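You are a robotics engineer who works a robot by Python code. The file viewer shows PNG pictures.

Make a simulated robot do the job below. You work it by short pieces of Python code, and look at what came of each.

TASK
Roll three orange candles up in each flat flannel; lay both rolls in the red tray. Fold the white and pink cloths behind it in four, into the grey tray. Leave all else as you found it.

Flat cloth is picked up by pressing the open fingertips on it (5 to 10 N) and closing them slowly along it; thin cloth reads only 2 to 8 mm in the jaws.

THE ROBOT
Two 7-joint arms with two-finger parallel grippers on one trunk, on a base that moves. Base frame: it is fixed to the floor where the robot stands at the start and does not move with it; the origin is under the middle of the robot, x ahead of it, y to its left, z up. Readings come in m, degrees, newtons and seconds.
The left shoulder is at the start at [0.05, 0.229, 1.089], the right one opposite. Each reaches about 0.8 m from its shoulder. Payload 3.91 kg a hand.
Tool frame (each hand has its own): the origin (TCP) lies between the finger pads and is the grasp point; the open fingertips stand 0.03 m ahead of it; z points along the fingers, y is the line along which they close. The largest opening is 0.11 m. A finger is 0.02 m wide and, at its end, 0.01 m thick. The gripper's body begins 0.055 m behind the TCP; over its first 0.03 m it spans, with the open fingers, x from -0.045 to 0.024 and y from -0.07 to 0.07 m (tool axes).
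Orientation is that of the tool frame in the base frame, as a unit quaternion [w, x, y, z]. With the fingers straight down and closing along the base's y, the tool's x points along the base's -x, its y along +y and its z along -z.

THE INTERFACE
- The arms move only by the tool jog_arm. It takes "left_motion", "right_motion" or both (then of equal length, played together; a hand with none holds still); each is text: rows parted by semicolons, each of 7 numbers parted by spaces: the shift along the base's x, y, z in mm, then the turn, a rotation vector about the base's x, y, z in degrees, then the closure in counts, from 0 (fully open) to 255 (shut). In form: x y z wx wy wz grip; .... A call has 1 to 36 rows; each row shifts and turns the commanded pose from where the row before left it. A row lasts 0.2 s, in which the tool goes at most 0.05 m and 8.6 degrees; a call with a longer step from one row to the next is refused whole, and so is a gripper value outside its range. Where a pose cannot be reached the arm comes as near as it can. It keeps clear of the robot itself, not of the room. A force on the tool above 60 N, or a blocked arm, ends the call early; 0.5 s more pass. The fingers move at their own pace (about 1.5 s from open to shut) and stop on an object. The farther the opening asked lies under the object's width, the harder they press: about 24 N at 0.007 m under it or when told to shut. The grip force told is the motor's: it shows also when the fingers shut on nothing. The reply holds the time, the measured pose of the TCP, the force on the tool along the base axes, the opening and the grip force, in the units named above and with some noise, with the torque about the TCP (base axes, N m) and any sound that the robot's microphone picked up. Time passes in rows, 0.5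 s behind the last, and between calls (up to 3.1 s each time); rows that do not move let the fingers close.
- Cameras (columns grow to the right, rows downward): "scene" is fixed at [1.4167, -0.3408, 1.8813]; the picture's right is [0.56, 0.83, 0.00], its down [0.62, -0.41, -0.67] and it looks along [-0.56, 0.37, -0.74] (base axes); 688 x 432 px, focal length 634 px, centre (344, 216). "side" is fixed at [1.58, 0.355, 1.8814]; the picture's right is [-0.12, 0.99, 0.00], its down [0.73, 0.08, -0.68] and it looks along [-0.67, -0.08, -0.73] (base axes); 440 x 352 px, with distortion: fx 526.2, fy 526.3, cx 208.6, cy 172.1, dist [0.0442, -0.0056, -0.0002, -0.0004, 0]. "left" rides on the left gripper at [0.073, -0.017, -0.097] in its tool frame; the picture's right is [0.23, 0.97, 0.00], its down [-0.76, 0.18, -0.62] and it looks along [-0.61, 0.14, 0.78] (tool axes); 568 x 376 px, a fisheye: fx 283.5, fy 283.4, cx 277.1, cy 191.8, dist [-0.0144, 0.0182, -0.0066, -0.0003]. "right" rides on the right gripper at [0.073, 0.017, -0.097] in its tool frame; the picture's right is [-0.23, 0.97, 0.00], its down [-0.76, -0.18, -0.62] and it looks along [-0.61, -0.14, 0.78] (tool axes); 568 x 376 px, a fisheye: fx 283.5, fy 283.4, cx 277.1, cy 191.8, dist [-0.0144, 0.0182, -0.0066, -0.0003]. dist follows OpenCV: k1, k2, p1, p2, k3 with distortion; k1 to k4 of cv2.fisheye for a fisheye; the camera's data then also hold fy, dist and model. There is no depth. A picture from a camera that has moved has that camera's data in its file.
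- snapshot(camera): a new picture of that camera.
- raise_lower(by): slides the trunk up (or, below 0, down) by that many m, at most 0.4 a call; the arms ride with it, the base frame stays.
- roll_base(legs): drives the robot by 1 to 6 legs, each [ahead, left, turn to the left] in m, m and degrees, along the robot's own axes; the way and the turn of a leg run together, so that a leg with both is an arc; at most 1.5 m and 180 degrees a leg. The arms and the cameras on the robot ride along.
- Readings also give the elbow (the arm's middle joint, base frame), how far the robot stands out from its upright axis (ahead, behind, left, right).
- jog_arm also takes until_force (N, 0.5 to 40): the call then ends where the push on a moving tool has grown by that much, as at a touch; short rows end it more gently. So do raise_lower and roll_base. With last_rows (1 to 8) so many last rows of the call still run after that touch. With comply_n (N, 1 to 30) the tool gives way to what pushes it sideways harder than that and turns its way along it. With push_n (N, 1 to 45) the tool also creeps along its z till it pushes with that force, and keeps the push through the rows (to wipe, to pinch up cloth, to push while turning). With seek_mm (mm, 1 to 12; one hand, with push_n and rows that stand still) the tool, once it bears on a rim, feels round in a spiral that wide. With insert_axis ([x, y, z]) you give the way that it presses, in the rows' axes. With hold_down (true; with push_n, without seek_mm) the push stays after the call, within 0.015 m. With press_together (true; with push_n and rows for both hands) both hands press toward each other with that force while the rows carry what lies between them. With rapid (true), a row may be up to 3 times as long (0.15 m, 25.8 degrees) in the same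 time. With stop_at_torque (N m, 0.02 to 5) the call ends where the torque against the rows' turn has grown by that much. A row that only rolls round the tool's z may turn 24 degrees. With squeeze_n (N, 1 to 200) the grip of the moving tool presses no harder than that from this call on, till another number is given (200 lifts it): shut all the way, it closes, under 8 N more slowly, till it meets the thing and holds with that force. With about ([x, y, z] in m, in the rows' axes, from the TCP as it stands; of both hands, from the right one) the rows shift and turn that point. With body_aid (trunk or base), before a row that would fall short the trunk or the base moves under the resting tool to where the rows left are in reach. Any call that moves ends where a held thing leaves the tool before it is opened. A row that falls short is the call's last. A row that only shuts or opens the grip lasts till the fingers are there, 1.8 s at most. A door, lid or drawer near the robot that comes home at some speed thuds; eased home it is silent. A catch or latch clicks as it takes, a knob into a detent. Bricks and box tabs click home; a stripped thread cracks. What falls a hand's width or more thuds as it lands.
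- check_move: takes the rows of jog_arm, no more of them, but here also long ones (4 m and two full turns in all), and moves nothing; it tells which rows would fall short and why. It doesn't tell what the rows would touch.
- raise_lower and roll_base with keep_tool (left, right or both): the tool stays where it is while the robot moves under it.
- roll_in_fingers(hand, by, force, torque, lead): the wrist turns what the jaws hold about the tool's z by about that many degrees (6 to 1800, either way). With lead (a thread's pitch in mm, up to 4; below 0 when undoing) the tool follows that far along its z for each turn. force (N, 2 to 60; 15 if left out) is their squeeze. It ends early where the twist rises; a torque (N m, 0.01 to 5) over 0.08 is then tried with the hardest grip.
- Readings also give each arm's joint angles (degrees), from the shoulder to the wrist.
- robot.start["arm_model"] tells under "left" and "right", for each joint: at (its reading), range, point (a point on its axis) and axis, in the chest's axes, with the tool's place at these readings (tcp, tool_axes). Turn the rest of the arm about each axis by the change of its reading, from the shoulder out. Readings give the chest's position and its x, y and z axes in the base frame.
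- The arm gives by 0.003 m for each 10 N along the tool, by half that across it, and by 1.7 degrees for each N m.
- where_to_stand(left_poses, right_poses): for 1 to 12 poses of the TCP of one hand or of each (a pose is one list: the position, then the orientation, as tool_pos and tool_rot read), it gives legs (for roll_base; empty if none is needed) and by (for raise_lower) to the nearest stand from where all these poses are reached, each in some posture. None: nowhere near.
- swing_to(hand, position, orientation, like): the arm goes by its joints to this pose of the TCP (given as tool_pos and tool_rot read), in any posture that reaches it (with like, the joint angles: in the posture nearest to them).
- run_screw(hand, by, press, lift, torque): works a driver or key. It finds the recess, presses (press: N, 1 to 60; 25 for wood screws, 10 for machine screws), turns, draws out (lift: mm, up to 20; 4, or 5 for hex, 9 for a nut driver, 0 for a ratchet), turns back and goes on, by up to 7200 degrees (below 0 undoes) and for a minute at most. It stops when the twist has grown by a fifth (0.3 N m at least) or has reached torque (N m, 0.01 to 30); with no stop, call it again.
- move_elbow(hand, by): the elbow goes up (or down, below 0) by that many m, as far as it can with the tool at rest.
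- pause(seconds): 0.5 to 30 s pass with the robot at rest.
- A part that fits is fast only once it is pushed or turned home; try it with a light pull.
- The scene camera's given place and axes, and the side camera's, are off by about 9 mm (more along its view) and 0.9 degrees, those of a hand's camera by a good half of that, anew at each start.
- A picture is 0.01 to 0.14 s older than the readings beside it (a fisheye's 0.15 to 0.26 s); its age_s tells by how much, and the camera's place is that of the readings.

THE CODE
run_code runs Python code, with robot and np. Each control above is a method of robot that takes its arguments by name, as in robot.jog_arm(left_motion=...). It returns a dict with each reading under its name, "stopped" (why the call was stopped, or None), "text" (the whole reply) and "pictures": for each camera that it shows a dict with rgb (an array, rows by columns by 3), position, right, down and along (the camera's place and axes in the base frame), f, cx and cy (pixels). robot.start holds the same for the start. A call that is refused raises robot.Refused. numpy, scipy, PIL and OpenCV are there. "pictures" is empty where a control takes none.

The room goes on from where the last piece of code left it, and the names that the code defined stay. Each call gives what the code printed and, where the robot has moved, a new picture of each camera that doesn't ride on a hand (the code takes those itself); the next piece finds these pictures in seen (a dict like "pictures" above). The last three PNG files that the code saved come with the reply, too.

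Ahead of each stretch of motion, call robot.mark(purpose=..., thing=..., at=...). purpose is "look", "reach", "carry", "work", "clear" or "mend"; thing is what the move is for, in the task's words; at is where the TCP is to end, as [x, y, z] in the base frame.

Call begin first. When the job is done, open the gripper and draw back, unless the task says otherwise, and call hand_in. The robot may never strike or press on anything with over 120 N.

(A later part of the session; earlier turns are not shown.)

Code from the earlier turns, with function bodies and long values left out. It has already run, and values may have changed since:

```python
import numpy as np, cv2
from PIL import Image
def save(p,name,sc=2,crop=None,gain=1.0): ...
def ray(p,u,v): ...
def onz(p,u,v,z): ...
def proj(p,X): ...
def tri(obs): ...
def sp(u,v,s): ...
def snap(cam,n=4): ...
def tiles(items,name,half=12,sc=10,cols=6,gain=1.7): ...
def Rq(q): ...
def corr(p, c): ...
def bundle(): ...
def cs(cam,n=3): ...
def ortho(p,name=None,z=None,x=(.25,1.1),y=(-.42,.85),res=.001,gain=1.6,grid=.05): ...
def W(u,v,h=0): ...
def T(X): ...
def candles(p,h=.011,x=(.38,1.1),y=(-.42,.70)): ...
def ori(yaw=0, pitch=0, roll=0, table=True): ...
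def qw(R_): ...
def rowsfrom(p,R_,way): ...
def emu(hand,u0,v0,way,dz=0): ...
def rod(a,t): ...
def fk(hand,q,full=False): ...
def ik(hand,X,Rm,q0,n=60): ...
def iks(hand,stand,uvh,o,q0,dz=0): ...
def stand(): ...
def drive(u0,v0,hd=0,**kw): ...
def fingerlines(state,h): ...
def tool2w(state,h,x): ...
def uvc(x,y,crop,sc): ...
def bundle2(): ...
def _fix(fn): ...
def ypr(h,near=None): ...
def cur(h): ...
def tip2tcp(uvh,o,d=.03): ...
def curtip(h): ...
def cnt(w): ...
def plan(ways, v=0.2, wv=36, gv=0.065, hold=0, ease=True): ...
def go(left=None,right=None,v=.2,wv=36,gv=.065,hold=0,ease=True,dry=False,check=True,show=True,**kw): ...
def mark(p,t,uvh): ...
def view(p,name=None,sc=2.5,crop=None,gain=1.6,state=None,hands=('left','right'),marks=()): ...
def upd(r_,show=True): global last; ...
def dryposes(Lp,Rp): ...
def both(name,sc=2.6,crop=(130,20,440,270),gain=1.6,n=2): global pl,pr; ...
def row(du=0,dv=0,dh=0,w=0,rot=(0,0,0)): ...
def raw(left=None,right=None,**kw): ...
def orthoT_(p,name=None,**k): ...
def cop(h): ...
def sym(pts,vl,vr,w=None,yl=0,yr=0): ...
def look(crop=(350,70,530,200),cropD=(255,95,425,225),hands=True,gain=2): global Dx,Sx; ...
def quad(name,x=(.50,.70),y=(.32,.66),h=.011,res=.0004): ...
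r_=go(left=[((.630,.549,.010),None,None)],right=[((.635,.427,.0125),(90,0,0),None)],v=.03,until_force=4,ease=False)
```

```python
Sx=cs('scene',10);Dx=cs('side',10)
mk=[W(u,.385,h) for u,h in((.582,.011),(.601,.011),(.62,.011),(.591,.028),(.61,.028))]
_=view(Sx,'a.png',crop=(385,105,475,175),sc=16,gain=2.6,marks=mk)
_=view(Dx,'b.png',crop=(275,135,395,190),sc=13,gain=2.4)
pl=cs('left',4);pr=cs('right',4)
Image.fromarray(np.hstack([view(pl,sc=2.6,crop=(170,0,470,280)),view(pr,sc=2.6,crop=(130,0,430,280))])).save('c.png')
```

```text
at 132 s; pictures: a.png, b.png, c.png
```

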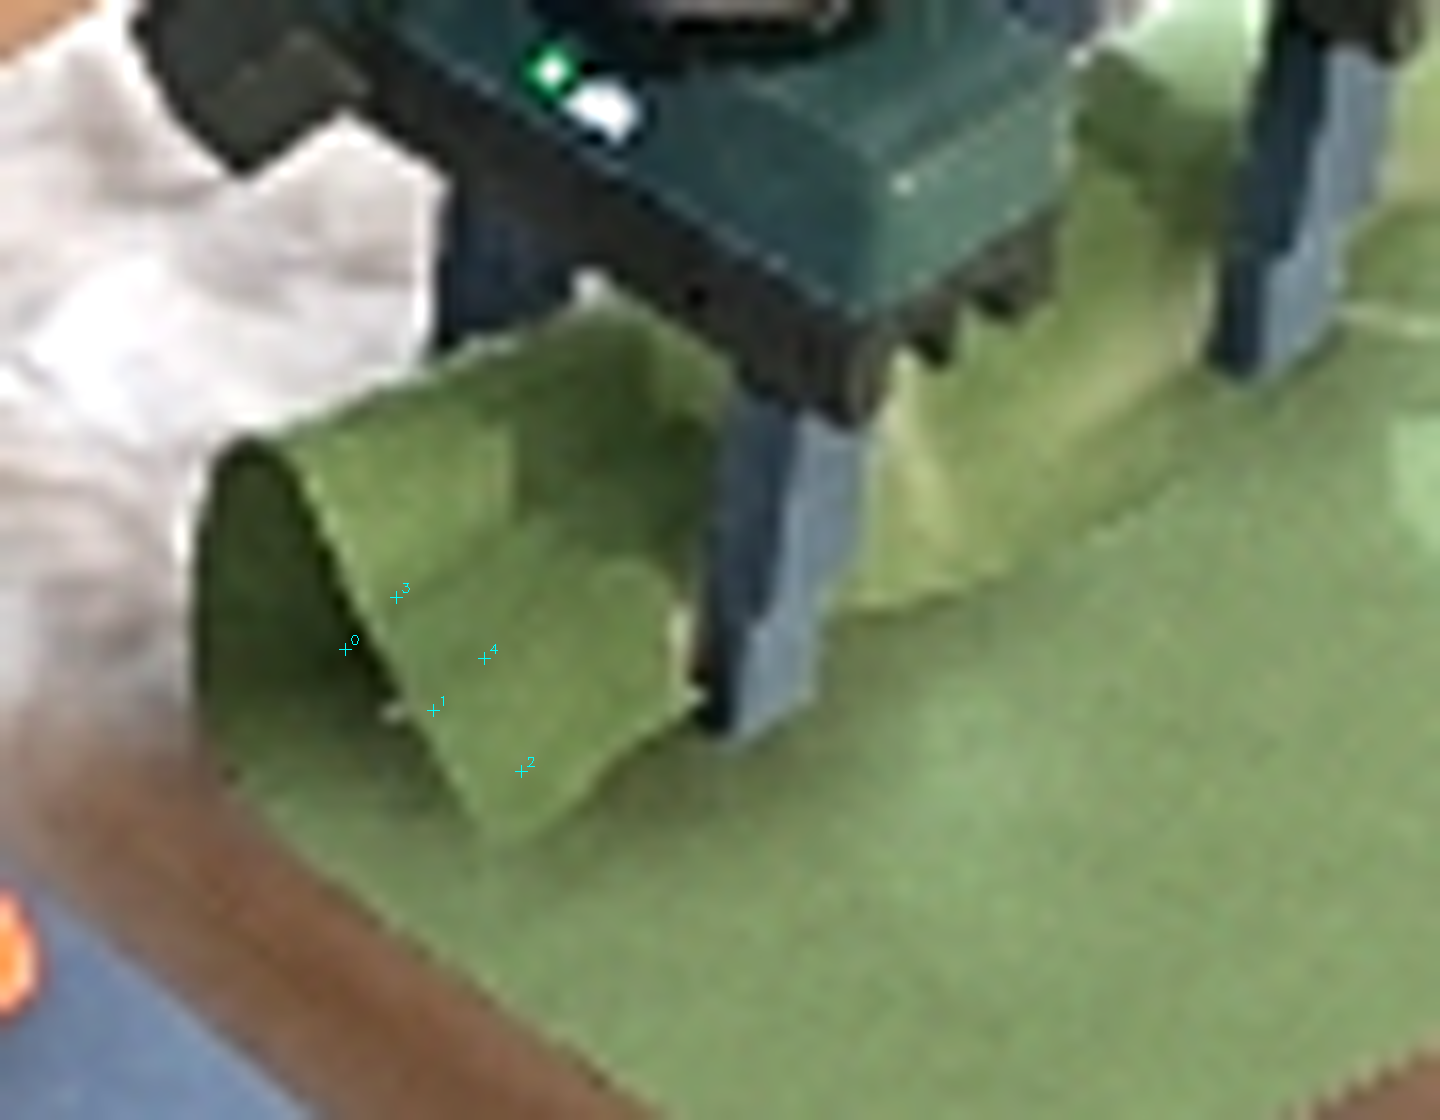

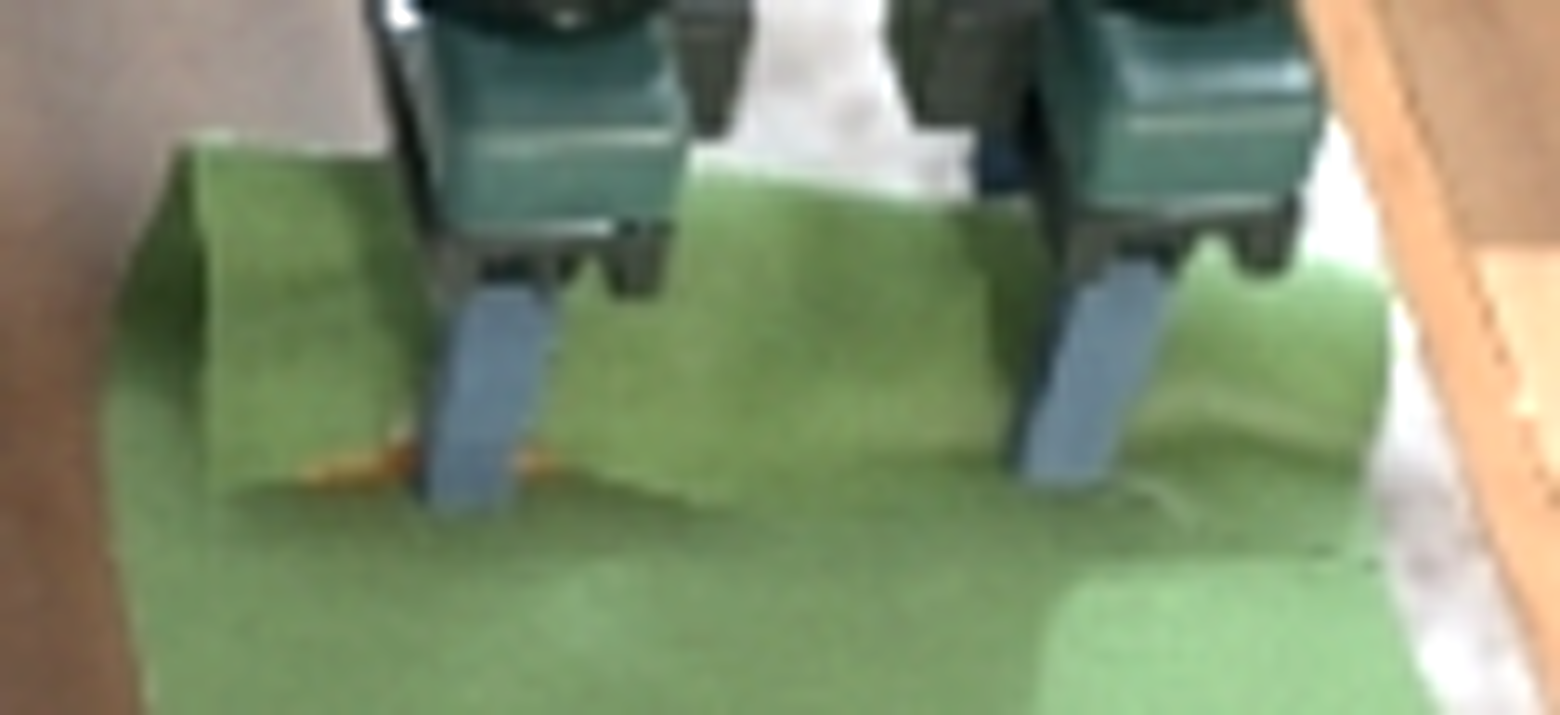

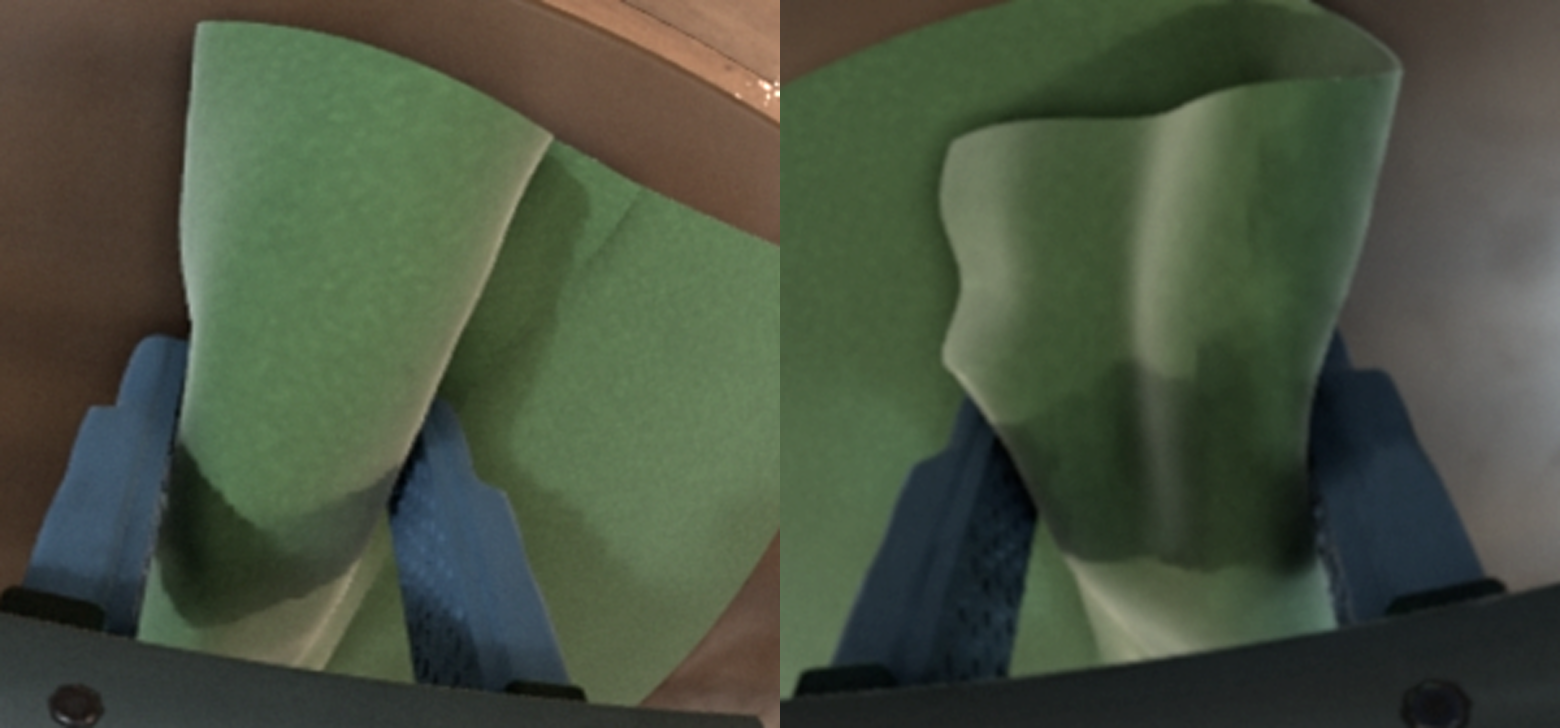

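```python
rr=[row(0,0,0,.03)]+[row(w=.03)]*4
raw(left=rr,right=rr,squeeze_n=5)
look(crop=(370,90,520,200),cropD=(270,115,410,225))
```

```text
t=133.7 stopped=
  l tip=[0.602  0.5488 0.0102] o=[-90.   0.   0.] F=[ 0.1 -0.1  0.5] w=0.0393 gf=5.6
  r tip=[0.6017 0.4272 0.012 ] o=[90. -0.  0.] F=[-1.2  0.4  0.3] w=0.0381 gf=5.0
   left_mean force : [0.14, 0.15, 0.54]
   right_mean force : [-0.83, 0.27, 0.14]
   stops so far : 1
at 134 s; pictures: scene, side, a.png, b.png
```

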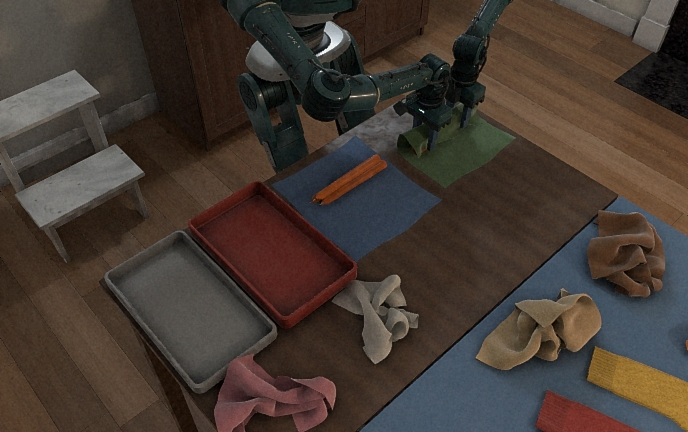

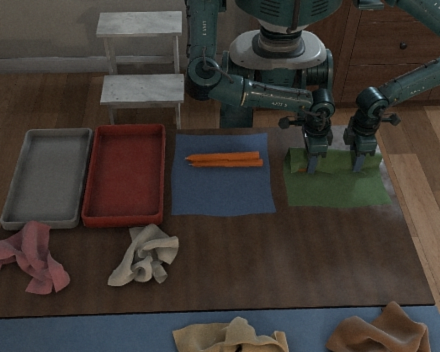

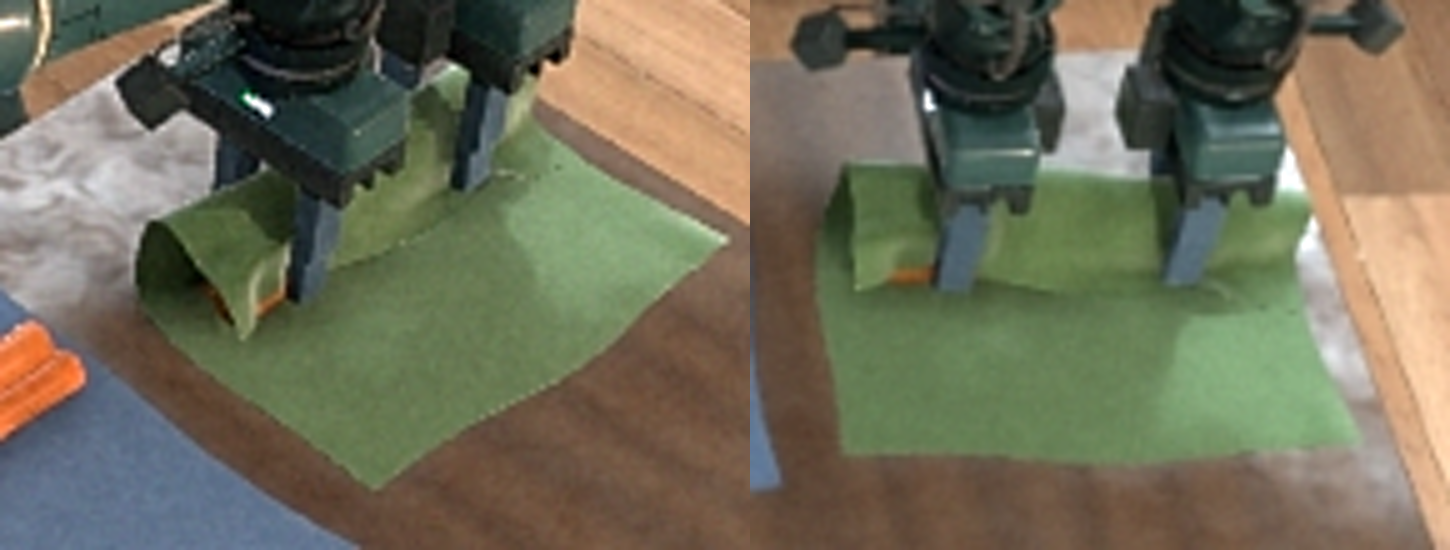

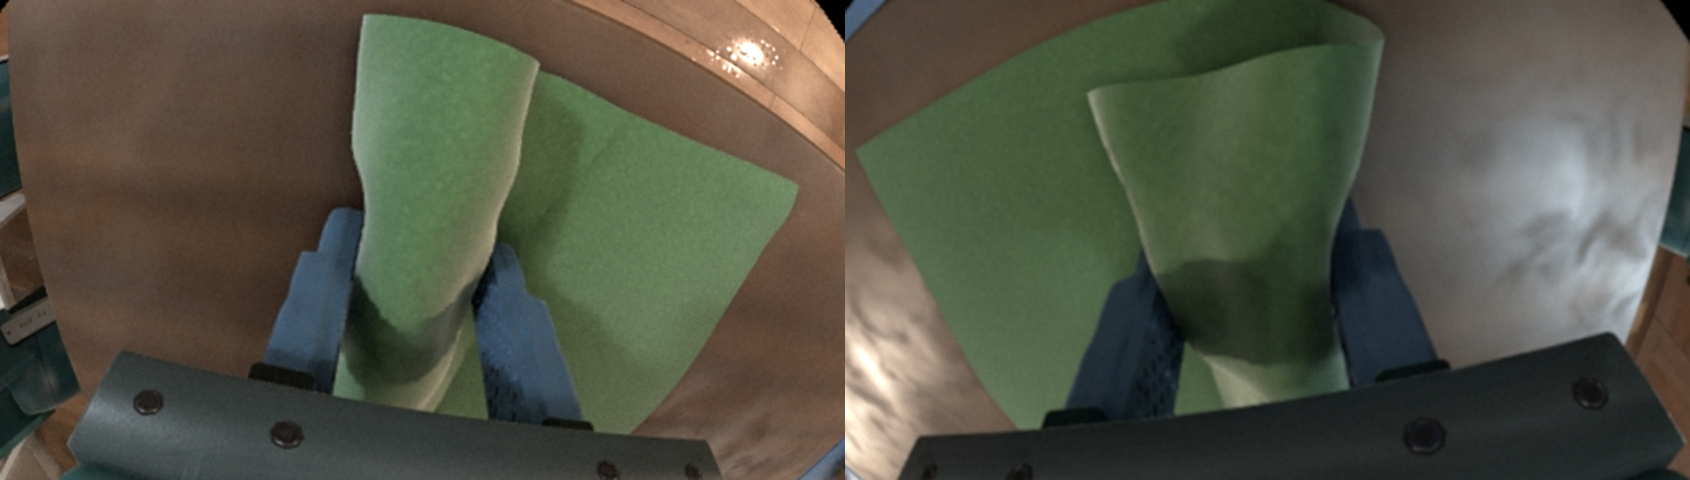

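```python
mark('work','green flannel',(.645,.42,.045))
go(right=[((.617,.427,.013),None,.082),((.614,.42,.046),None,None),((.625,.42,.0515),None,None),((.648,.42,.0515),None,None)],v=.04,gv=.06)
look(crop=(370,90,520,200),cropD=(270,115,410,225))
```

```text
t=136.7 stopped=
  l tip=[0.602  0.5488 0.0102] o=[-90.   0.   0.] F=[0.  0.  0.5] w=0.0392 gf=6.7
  r tip=[0.6481 0.4198 0.051 ] o=[90. -0.  0.] F=[-0.2  0.1 -0.4] w=0.0815 gf=0.0
   stops so far : 1
at 137 s; pictures: scene, side, a.png, b.png
```

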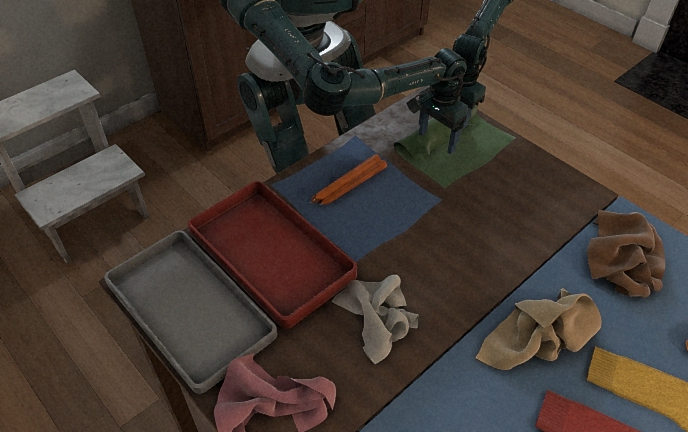

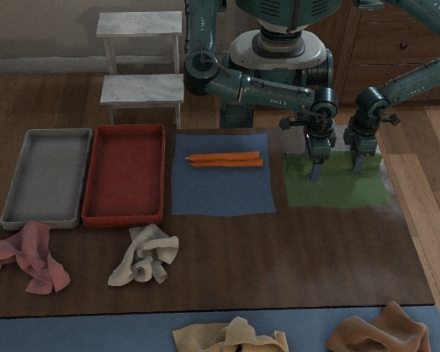

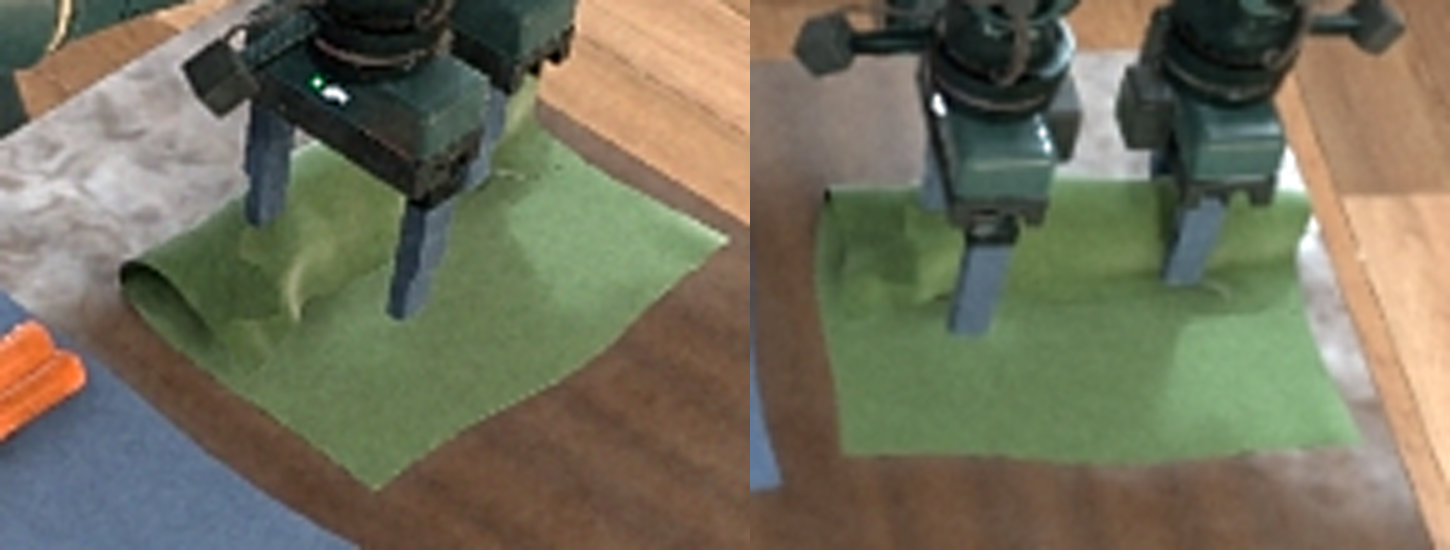

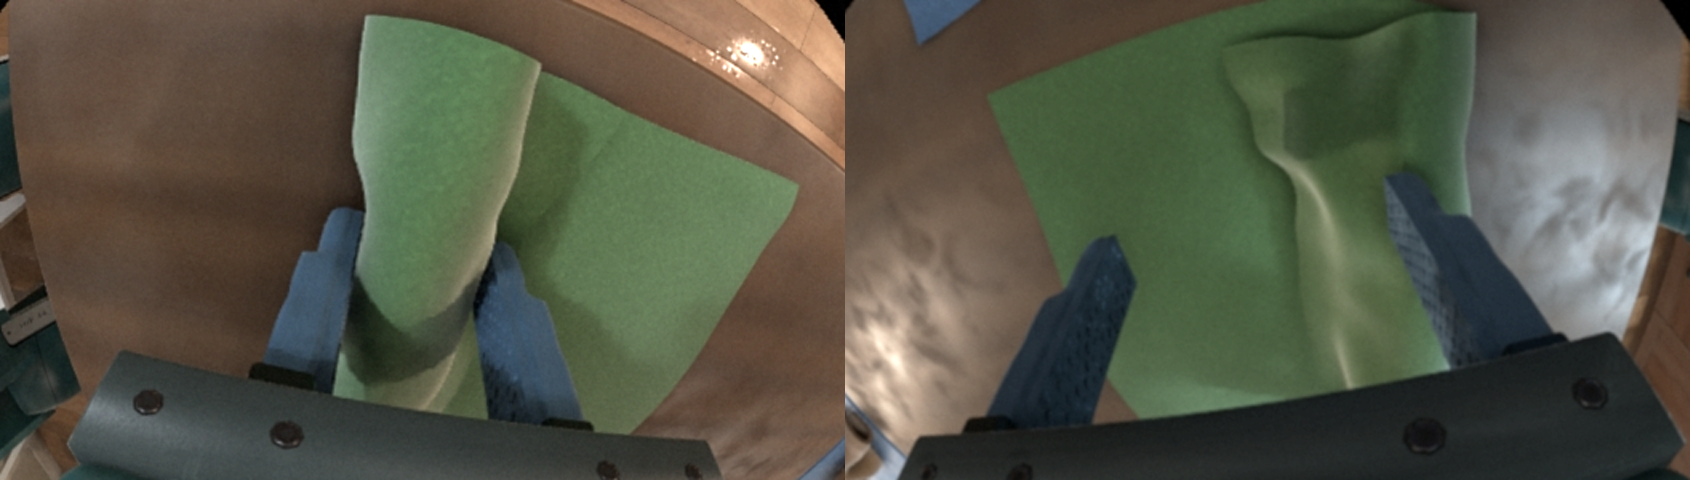

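```python
Sx=cs('scene',8);Dx=cs('side',8);pl=cs('left',4);pr=cs('right',4);quad('c.png',x=(.54,.74),h=.002)
_=view(Sx,'a.png',crop=(385,100,495,175),sc=14,gain=2.6)
```

```text
at 137 s; pictures: c.png, a.png
```

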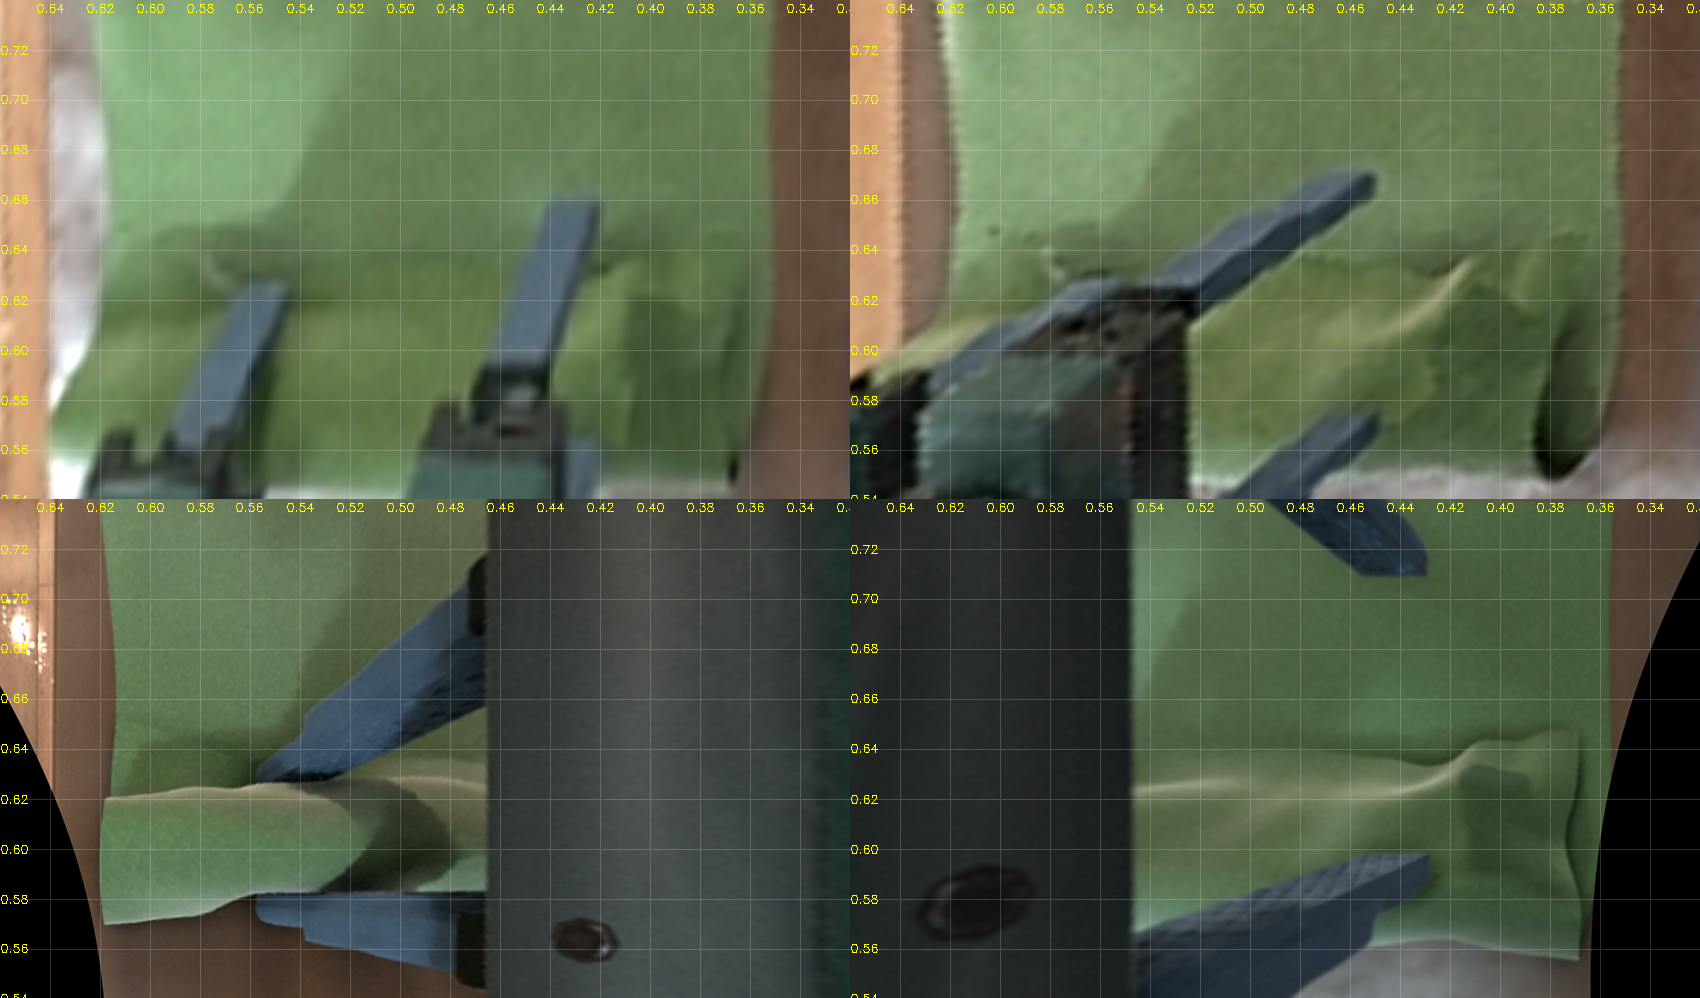

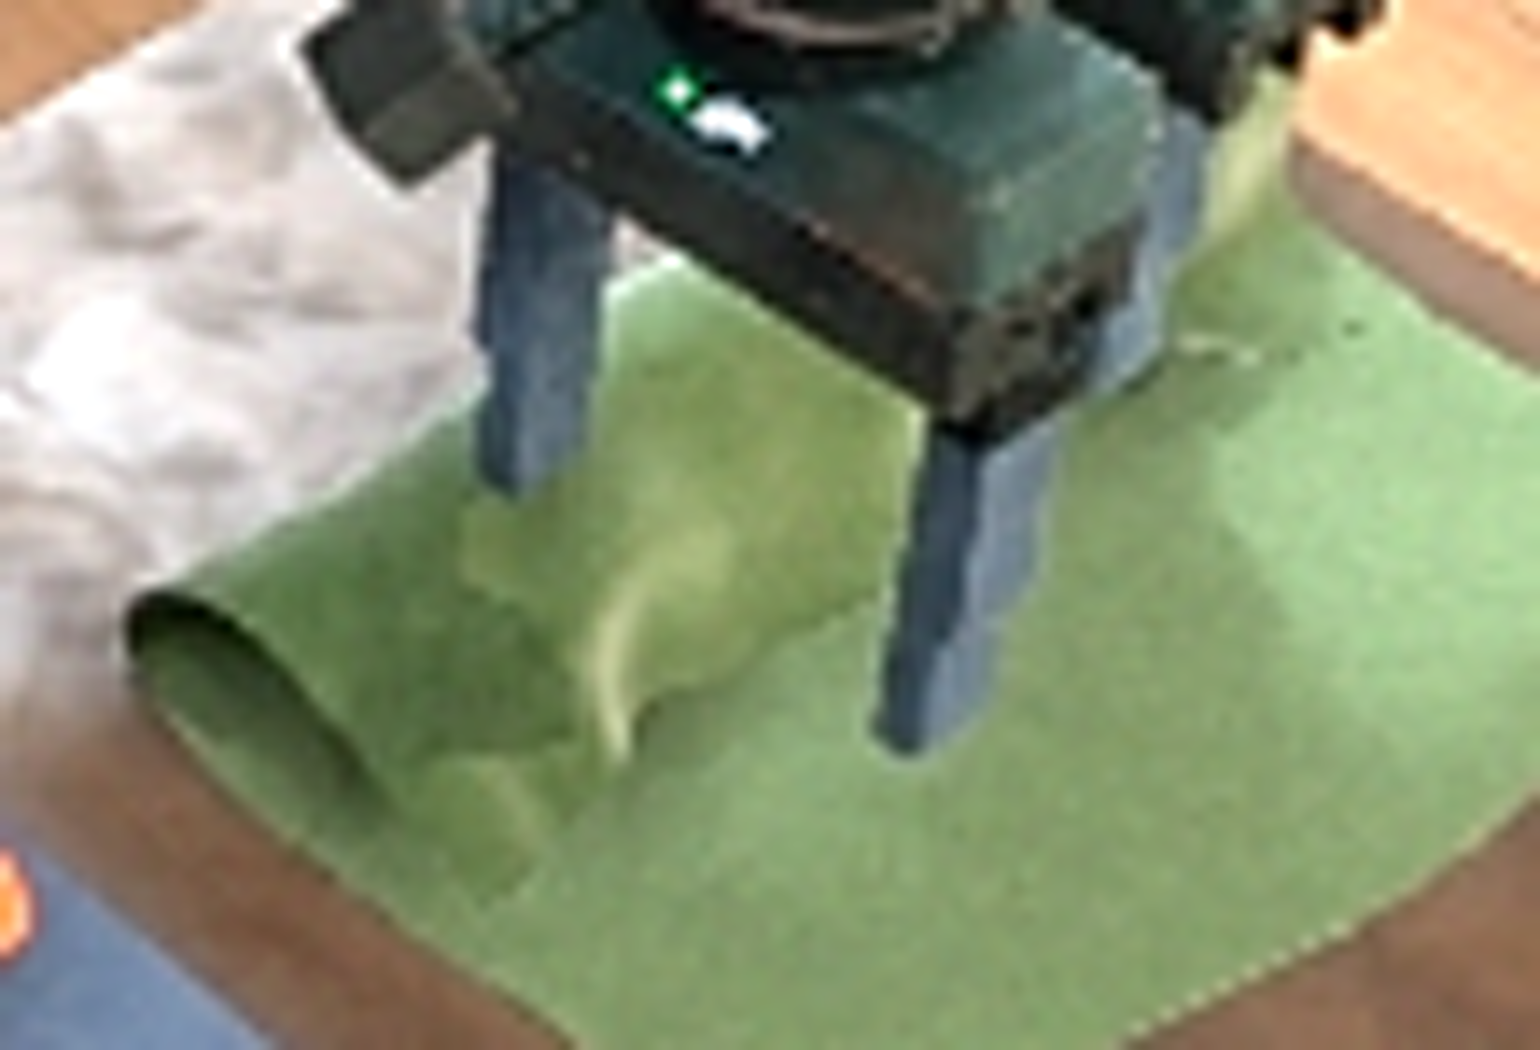

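```python
mark('work','green flannel',(.6017,.425,.012))
go(right=[((.585,.424,.052),None,None),((.5805,.425,.035),None,None),((.5800,.425,.0115),None,None)],v=[.08,.04,.03])
ws=np.linspace(.0815,.04,8)[1:]
raw(right=[row(.0415/14,0,0,w) for w in ws]+[row(.0008,0,0,.03)]+[row(w=.03)]*3,squeeze_n=8)
look(crop=(370,90,520,200),cropD=(270,115,410,225))
```

```text
t=139.5 stopped=
  l tip=[0.6019 0.5488 0.0102] o=[-90.   0.   0.] F=[-0.3 -0.1  0.4] w=0.0392 gf=6.0
  r tip=[0.58   0.4255 0.0116] o=[90. -0.  0.] F=[0.4 0.1 0. ] w=0.0818 gf=0.6
   stops so far : 1
t=143.7 stopped=
  l tip=[0.6019 0.5489 0.0103] o=[-90.   0.   0.] F=[-0.4  0.2  0.7] w=0.0393 gf=6.1
  r tip=[0.6018 0.4251 0.0116] o=[90. -0.  0.] F=[-0.5  0.3 -0.3] w=0.0393 gf=7.4
   left_mean force : [-0.32, 0.25, 0.55]
   right_mean force : [-0.47, 0.38, -0.23]
   stops so far : 1
at 144 s; pictures: scene, side, a.png, b.png
```

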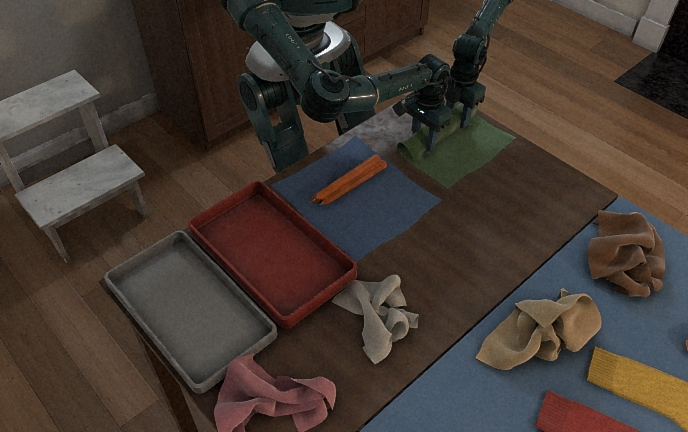

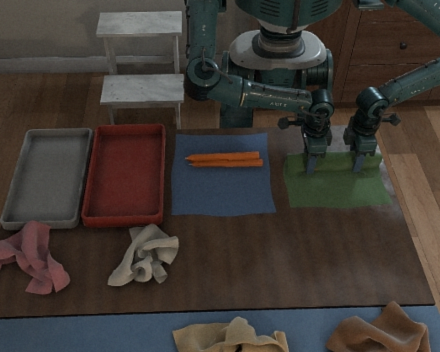

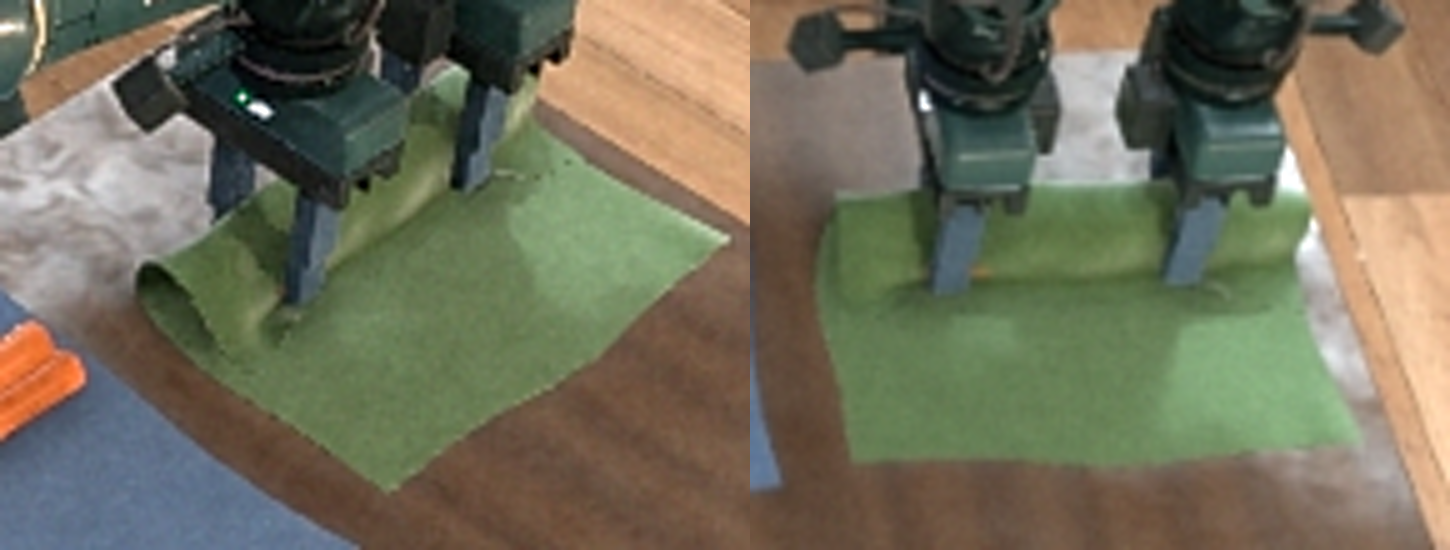

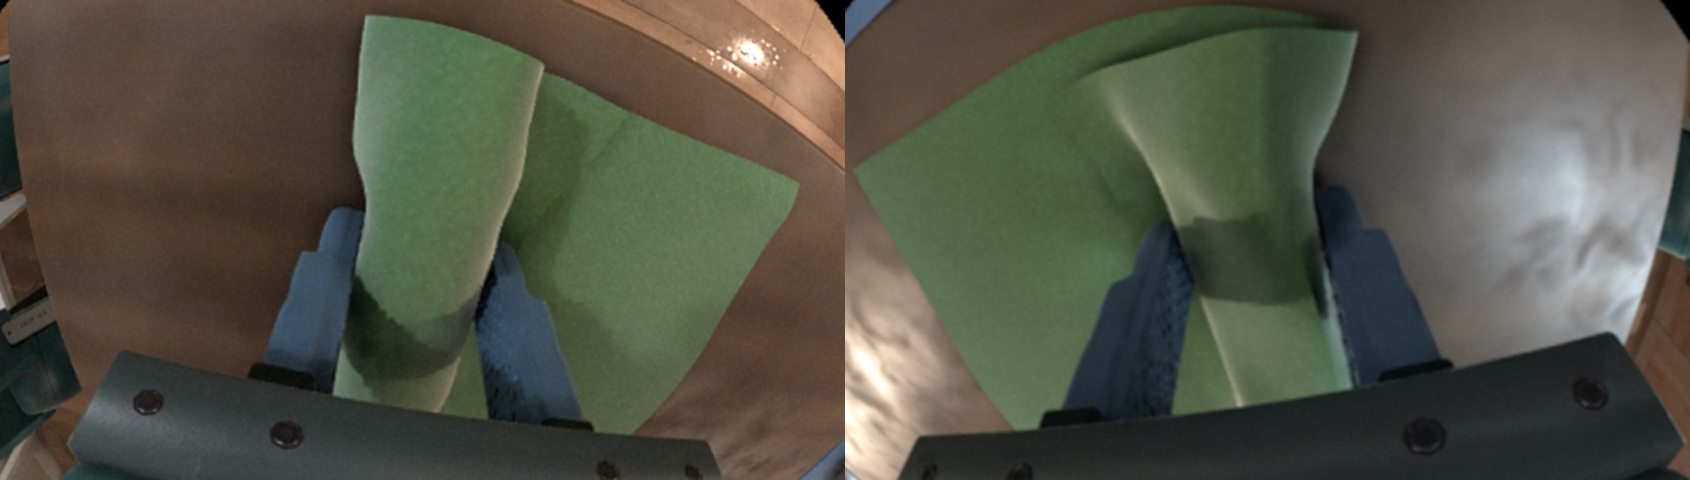

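```python
def about(c,rel,p):
    a=np.radians(p); return (c[0]+rel[0]*np.cos(a)+rel[1]*np.sin(a),c[1]-rel[0]*np.sin(a)+rel[1]*np.cos(a),p)
REL=(-.0095,-.0063)
def bund(pts,vl,vr,w=None):
    return sym([about(p[:2],REL,p[2]) for p in pts],vl,vr,w,-90,90)
mark('work','green flannel',(.615,.487,.045))
go(**bund([(.6125,.022,3),(.618,.037,18),(.624,.046,32)],.549,.425),v=.04,wv=22,squeeze_n=10)
look(crop=(370,90,520,200),cropD=(270,115,410,225))
```

```text
t=146.2 stopped=
  l tip=[0.6123 0.5493 0.0505] o=[-90.  32.  -0.] F=[-0.4  0.5 -0.9] w=0.0391 gf=8.7
  r tip=[0.612  0.4246 0.053 ] o=[90. 32. -0.] F=[-0.4 -0.1 -0.7] w=0.0391 gf=8.7
   stops so far : 1
at 146 s; pictures: scene, side, a.png, b.png
```

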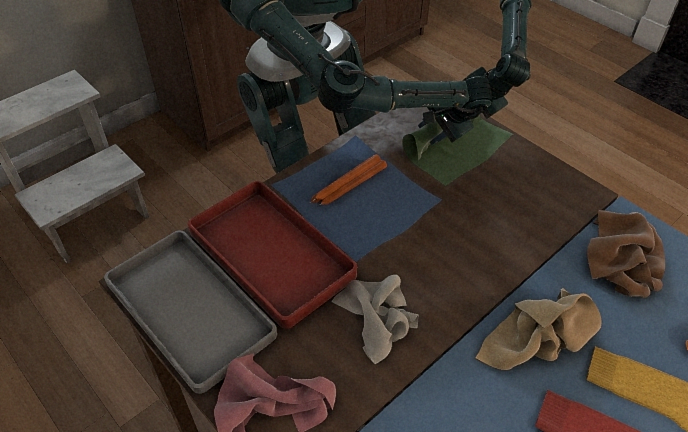

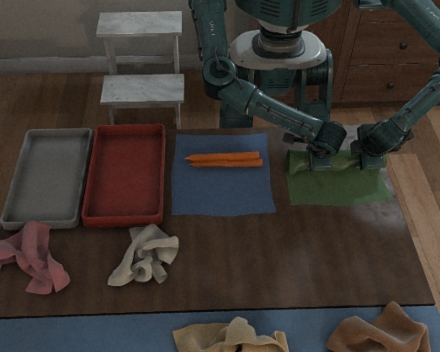

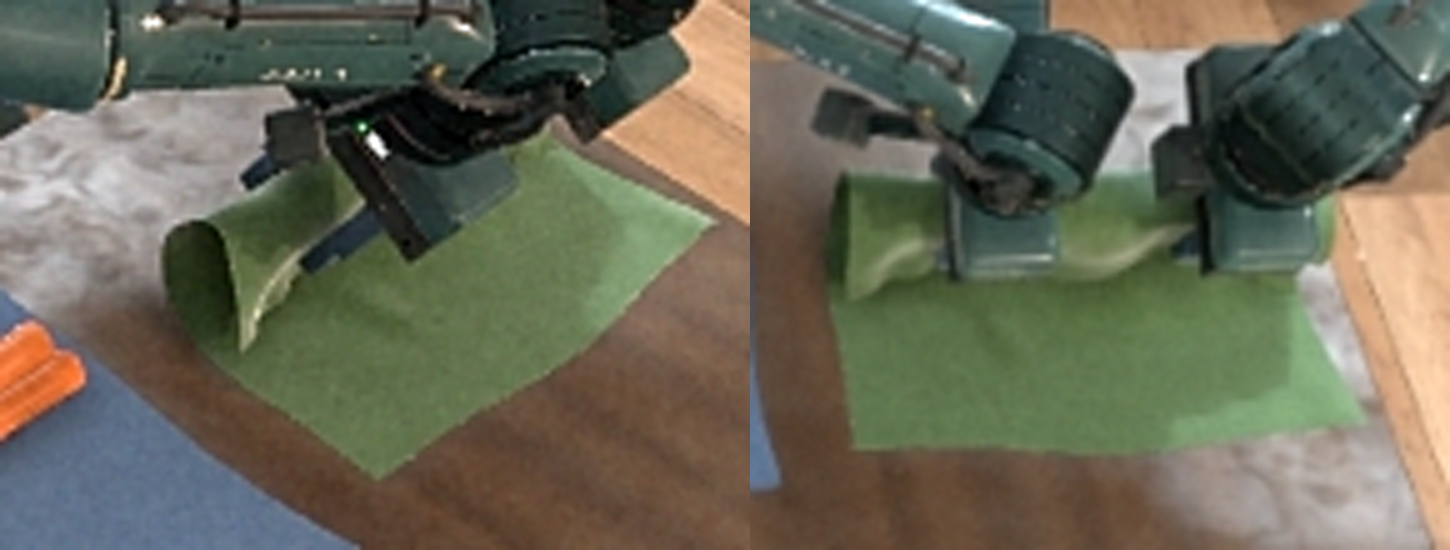

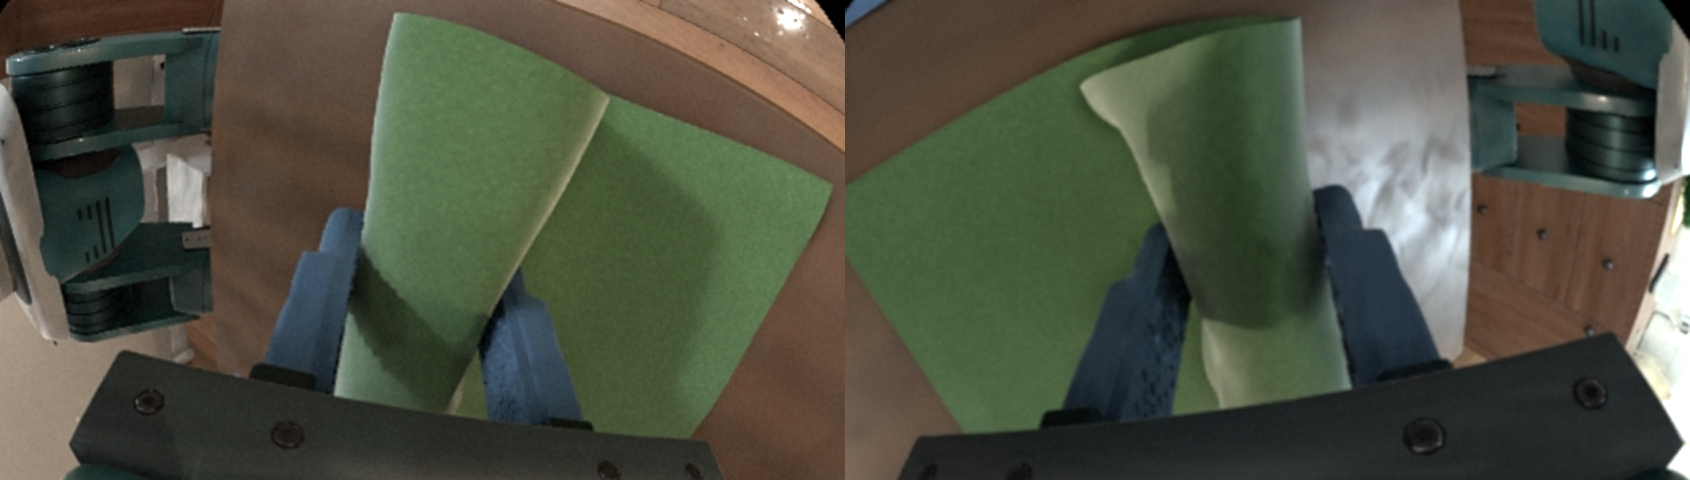

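```python
Sx=cs('scene',10);Dx=cs('side',10)
mk=[W(u,.37,h) for u,h in((.624,.046),(.60,0),(.62,0),(.64,0))]
_=view(Sx,'a.png',crop=(385,105,475,175),sc=15,gain=2.6,marks=mk)
_=view(Dx,'b.png',crop=(275,135,395,190),sc=13,gain=2.4,marks=mk)
print(dryposes([((.62,.549,.05),(-90,42)),((.64,.549,.03),(-90,42))],[((.62,.425,.05),(90,42)),((.64,.425,.03),(90,42))]))
```

```text
every row is in reach
at 146 s; pictures: scene, side, a.png, b.png
```

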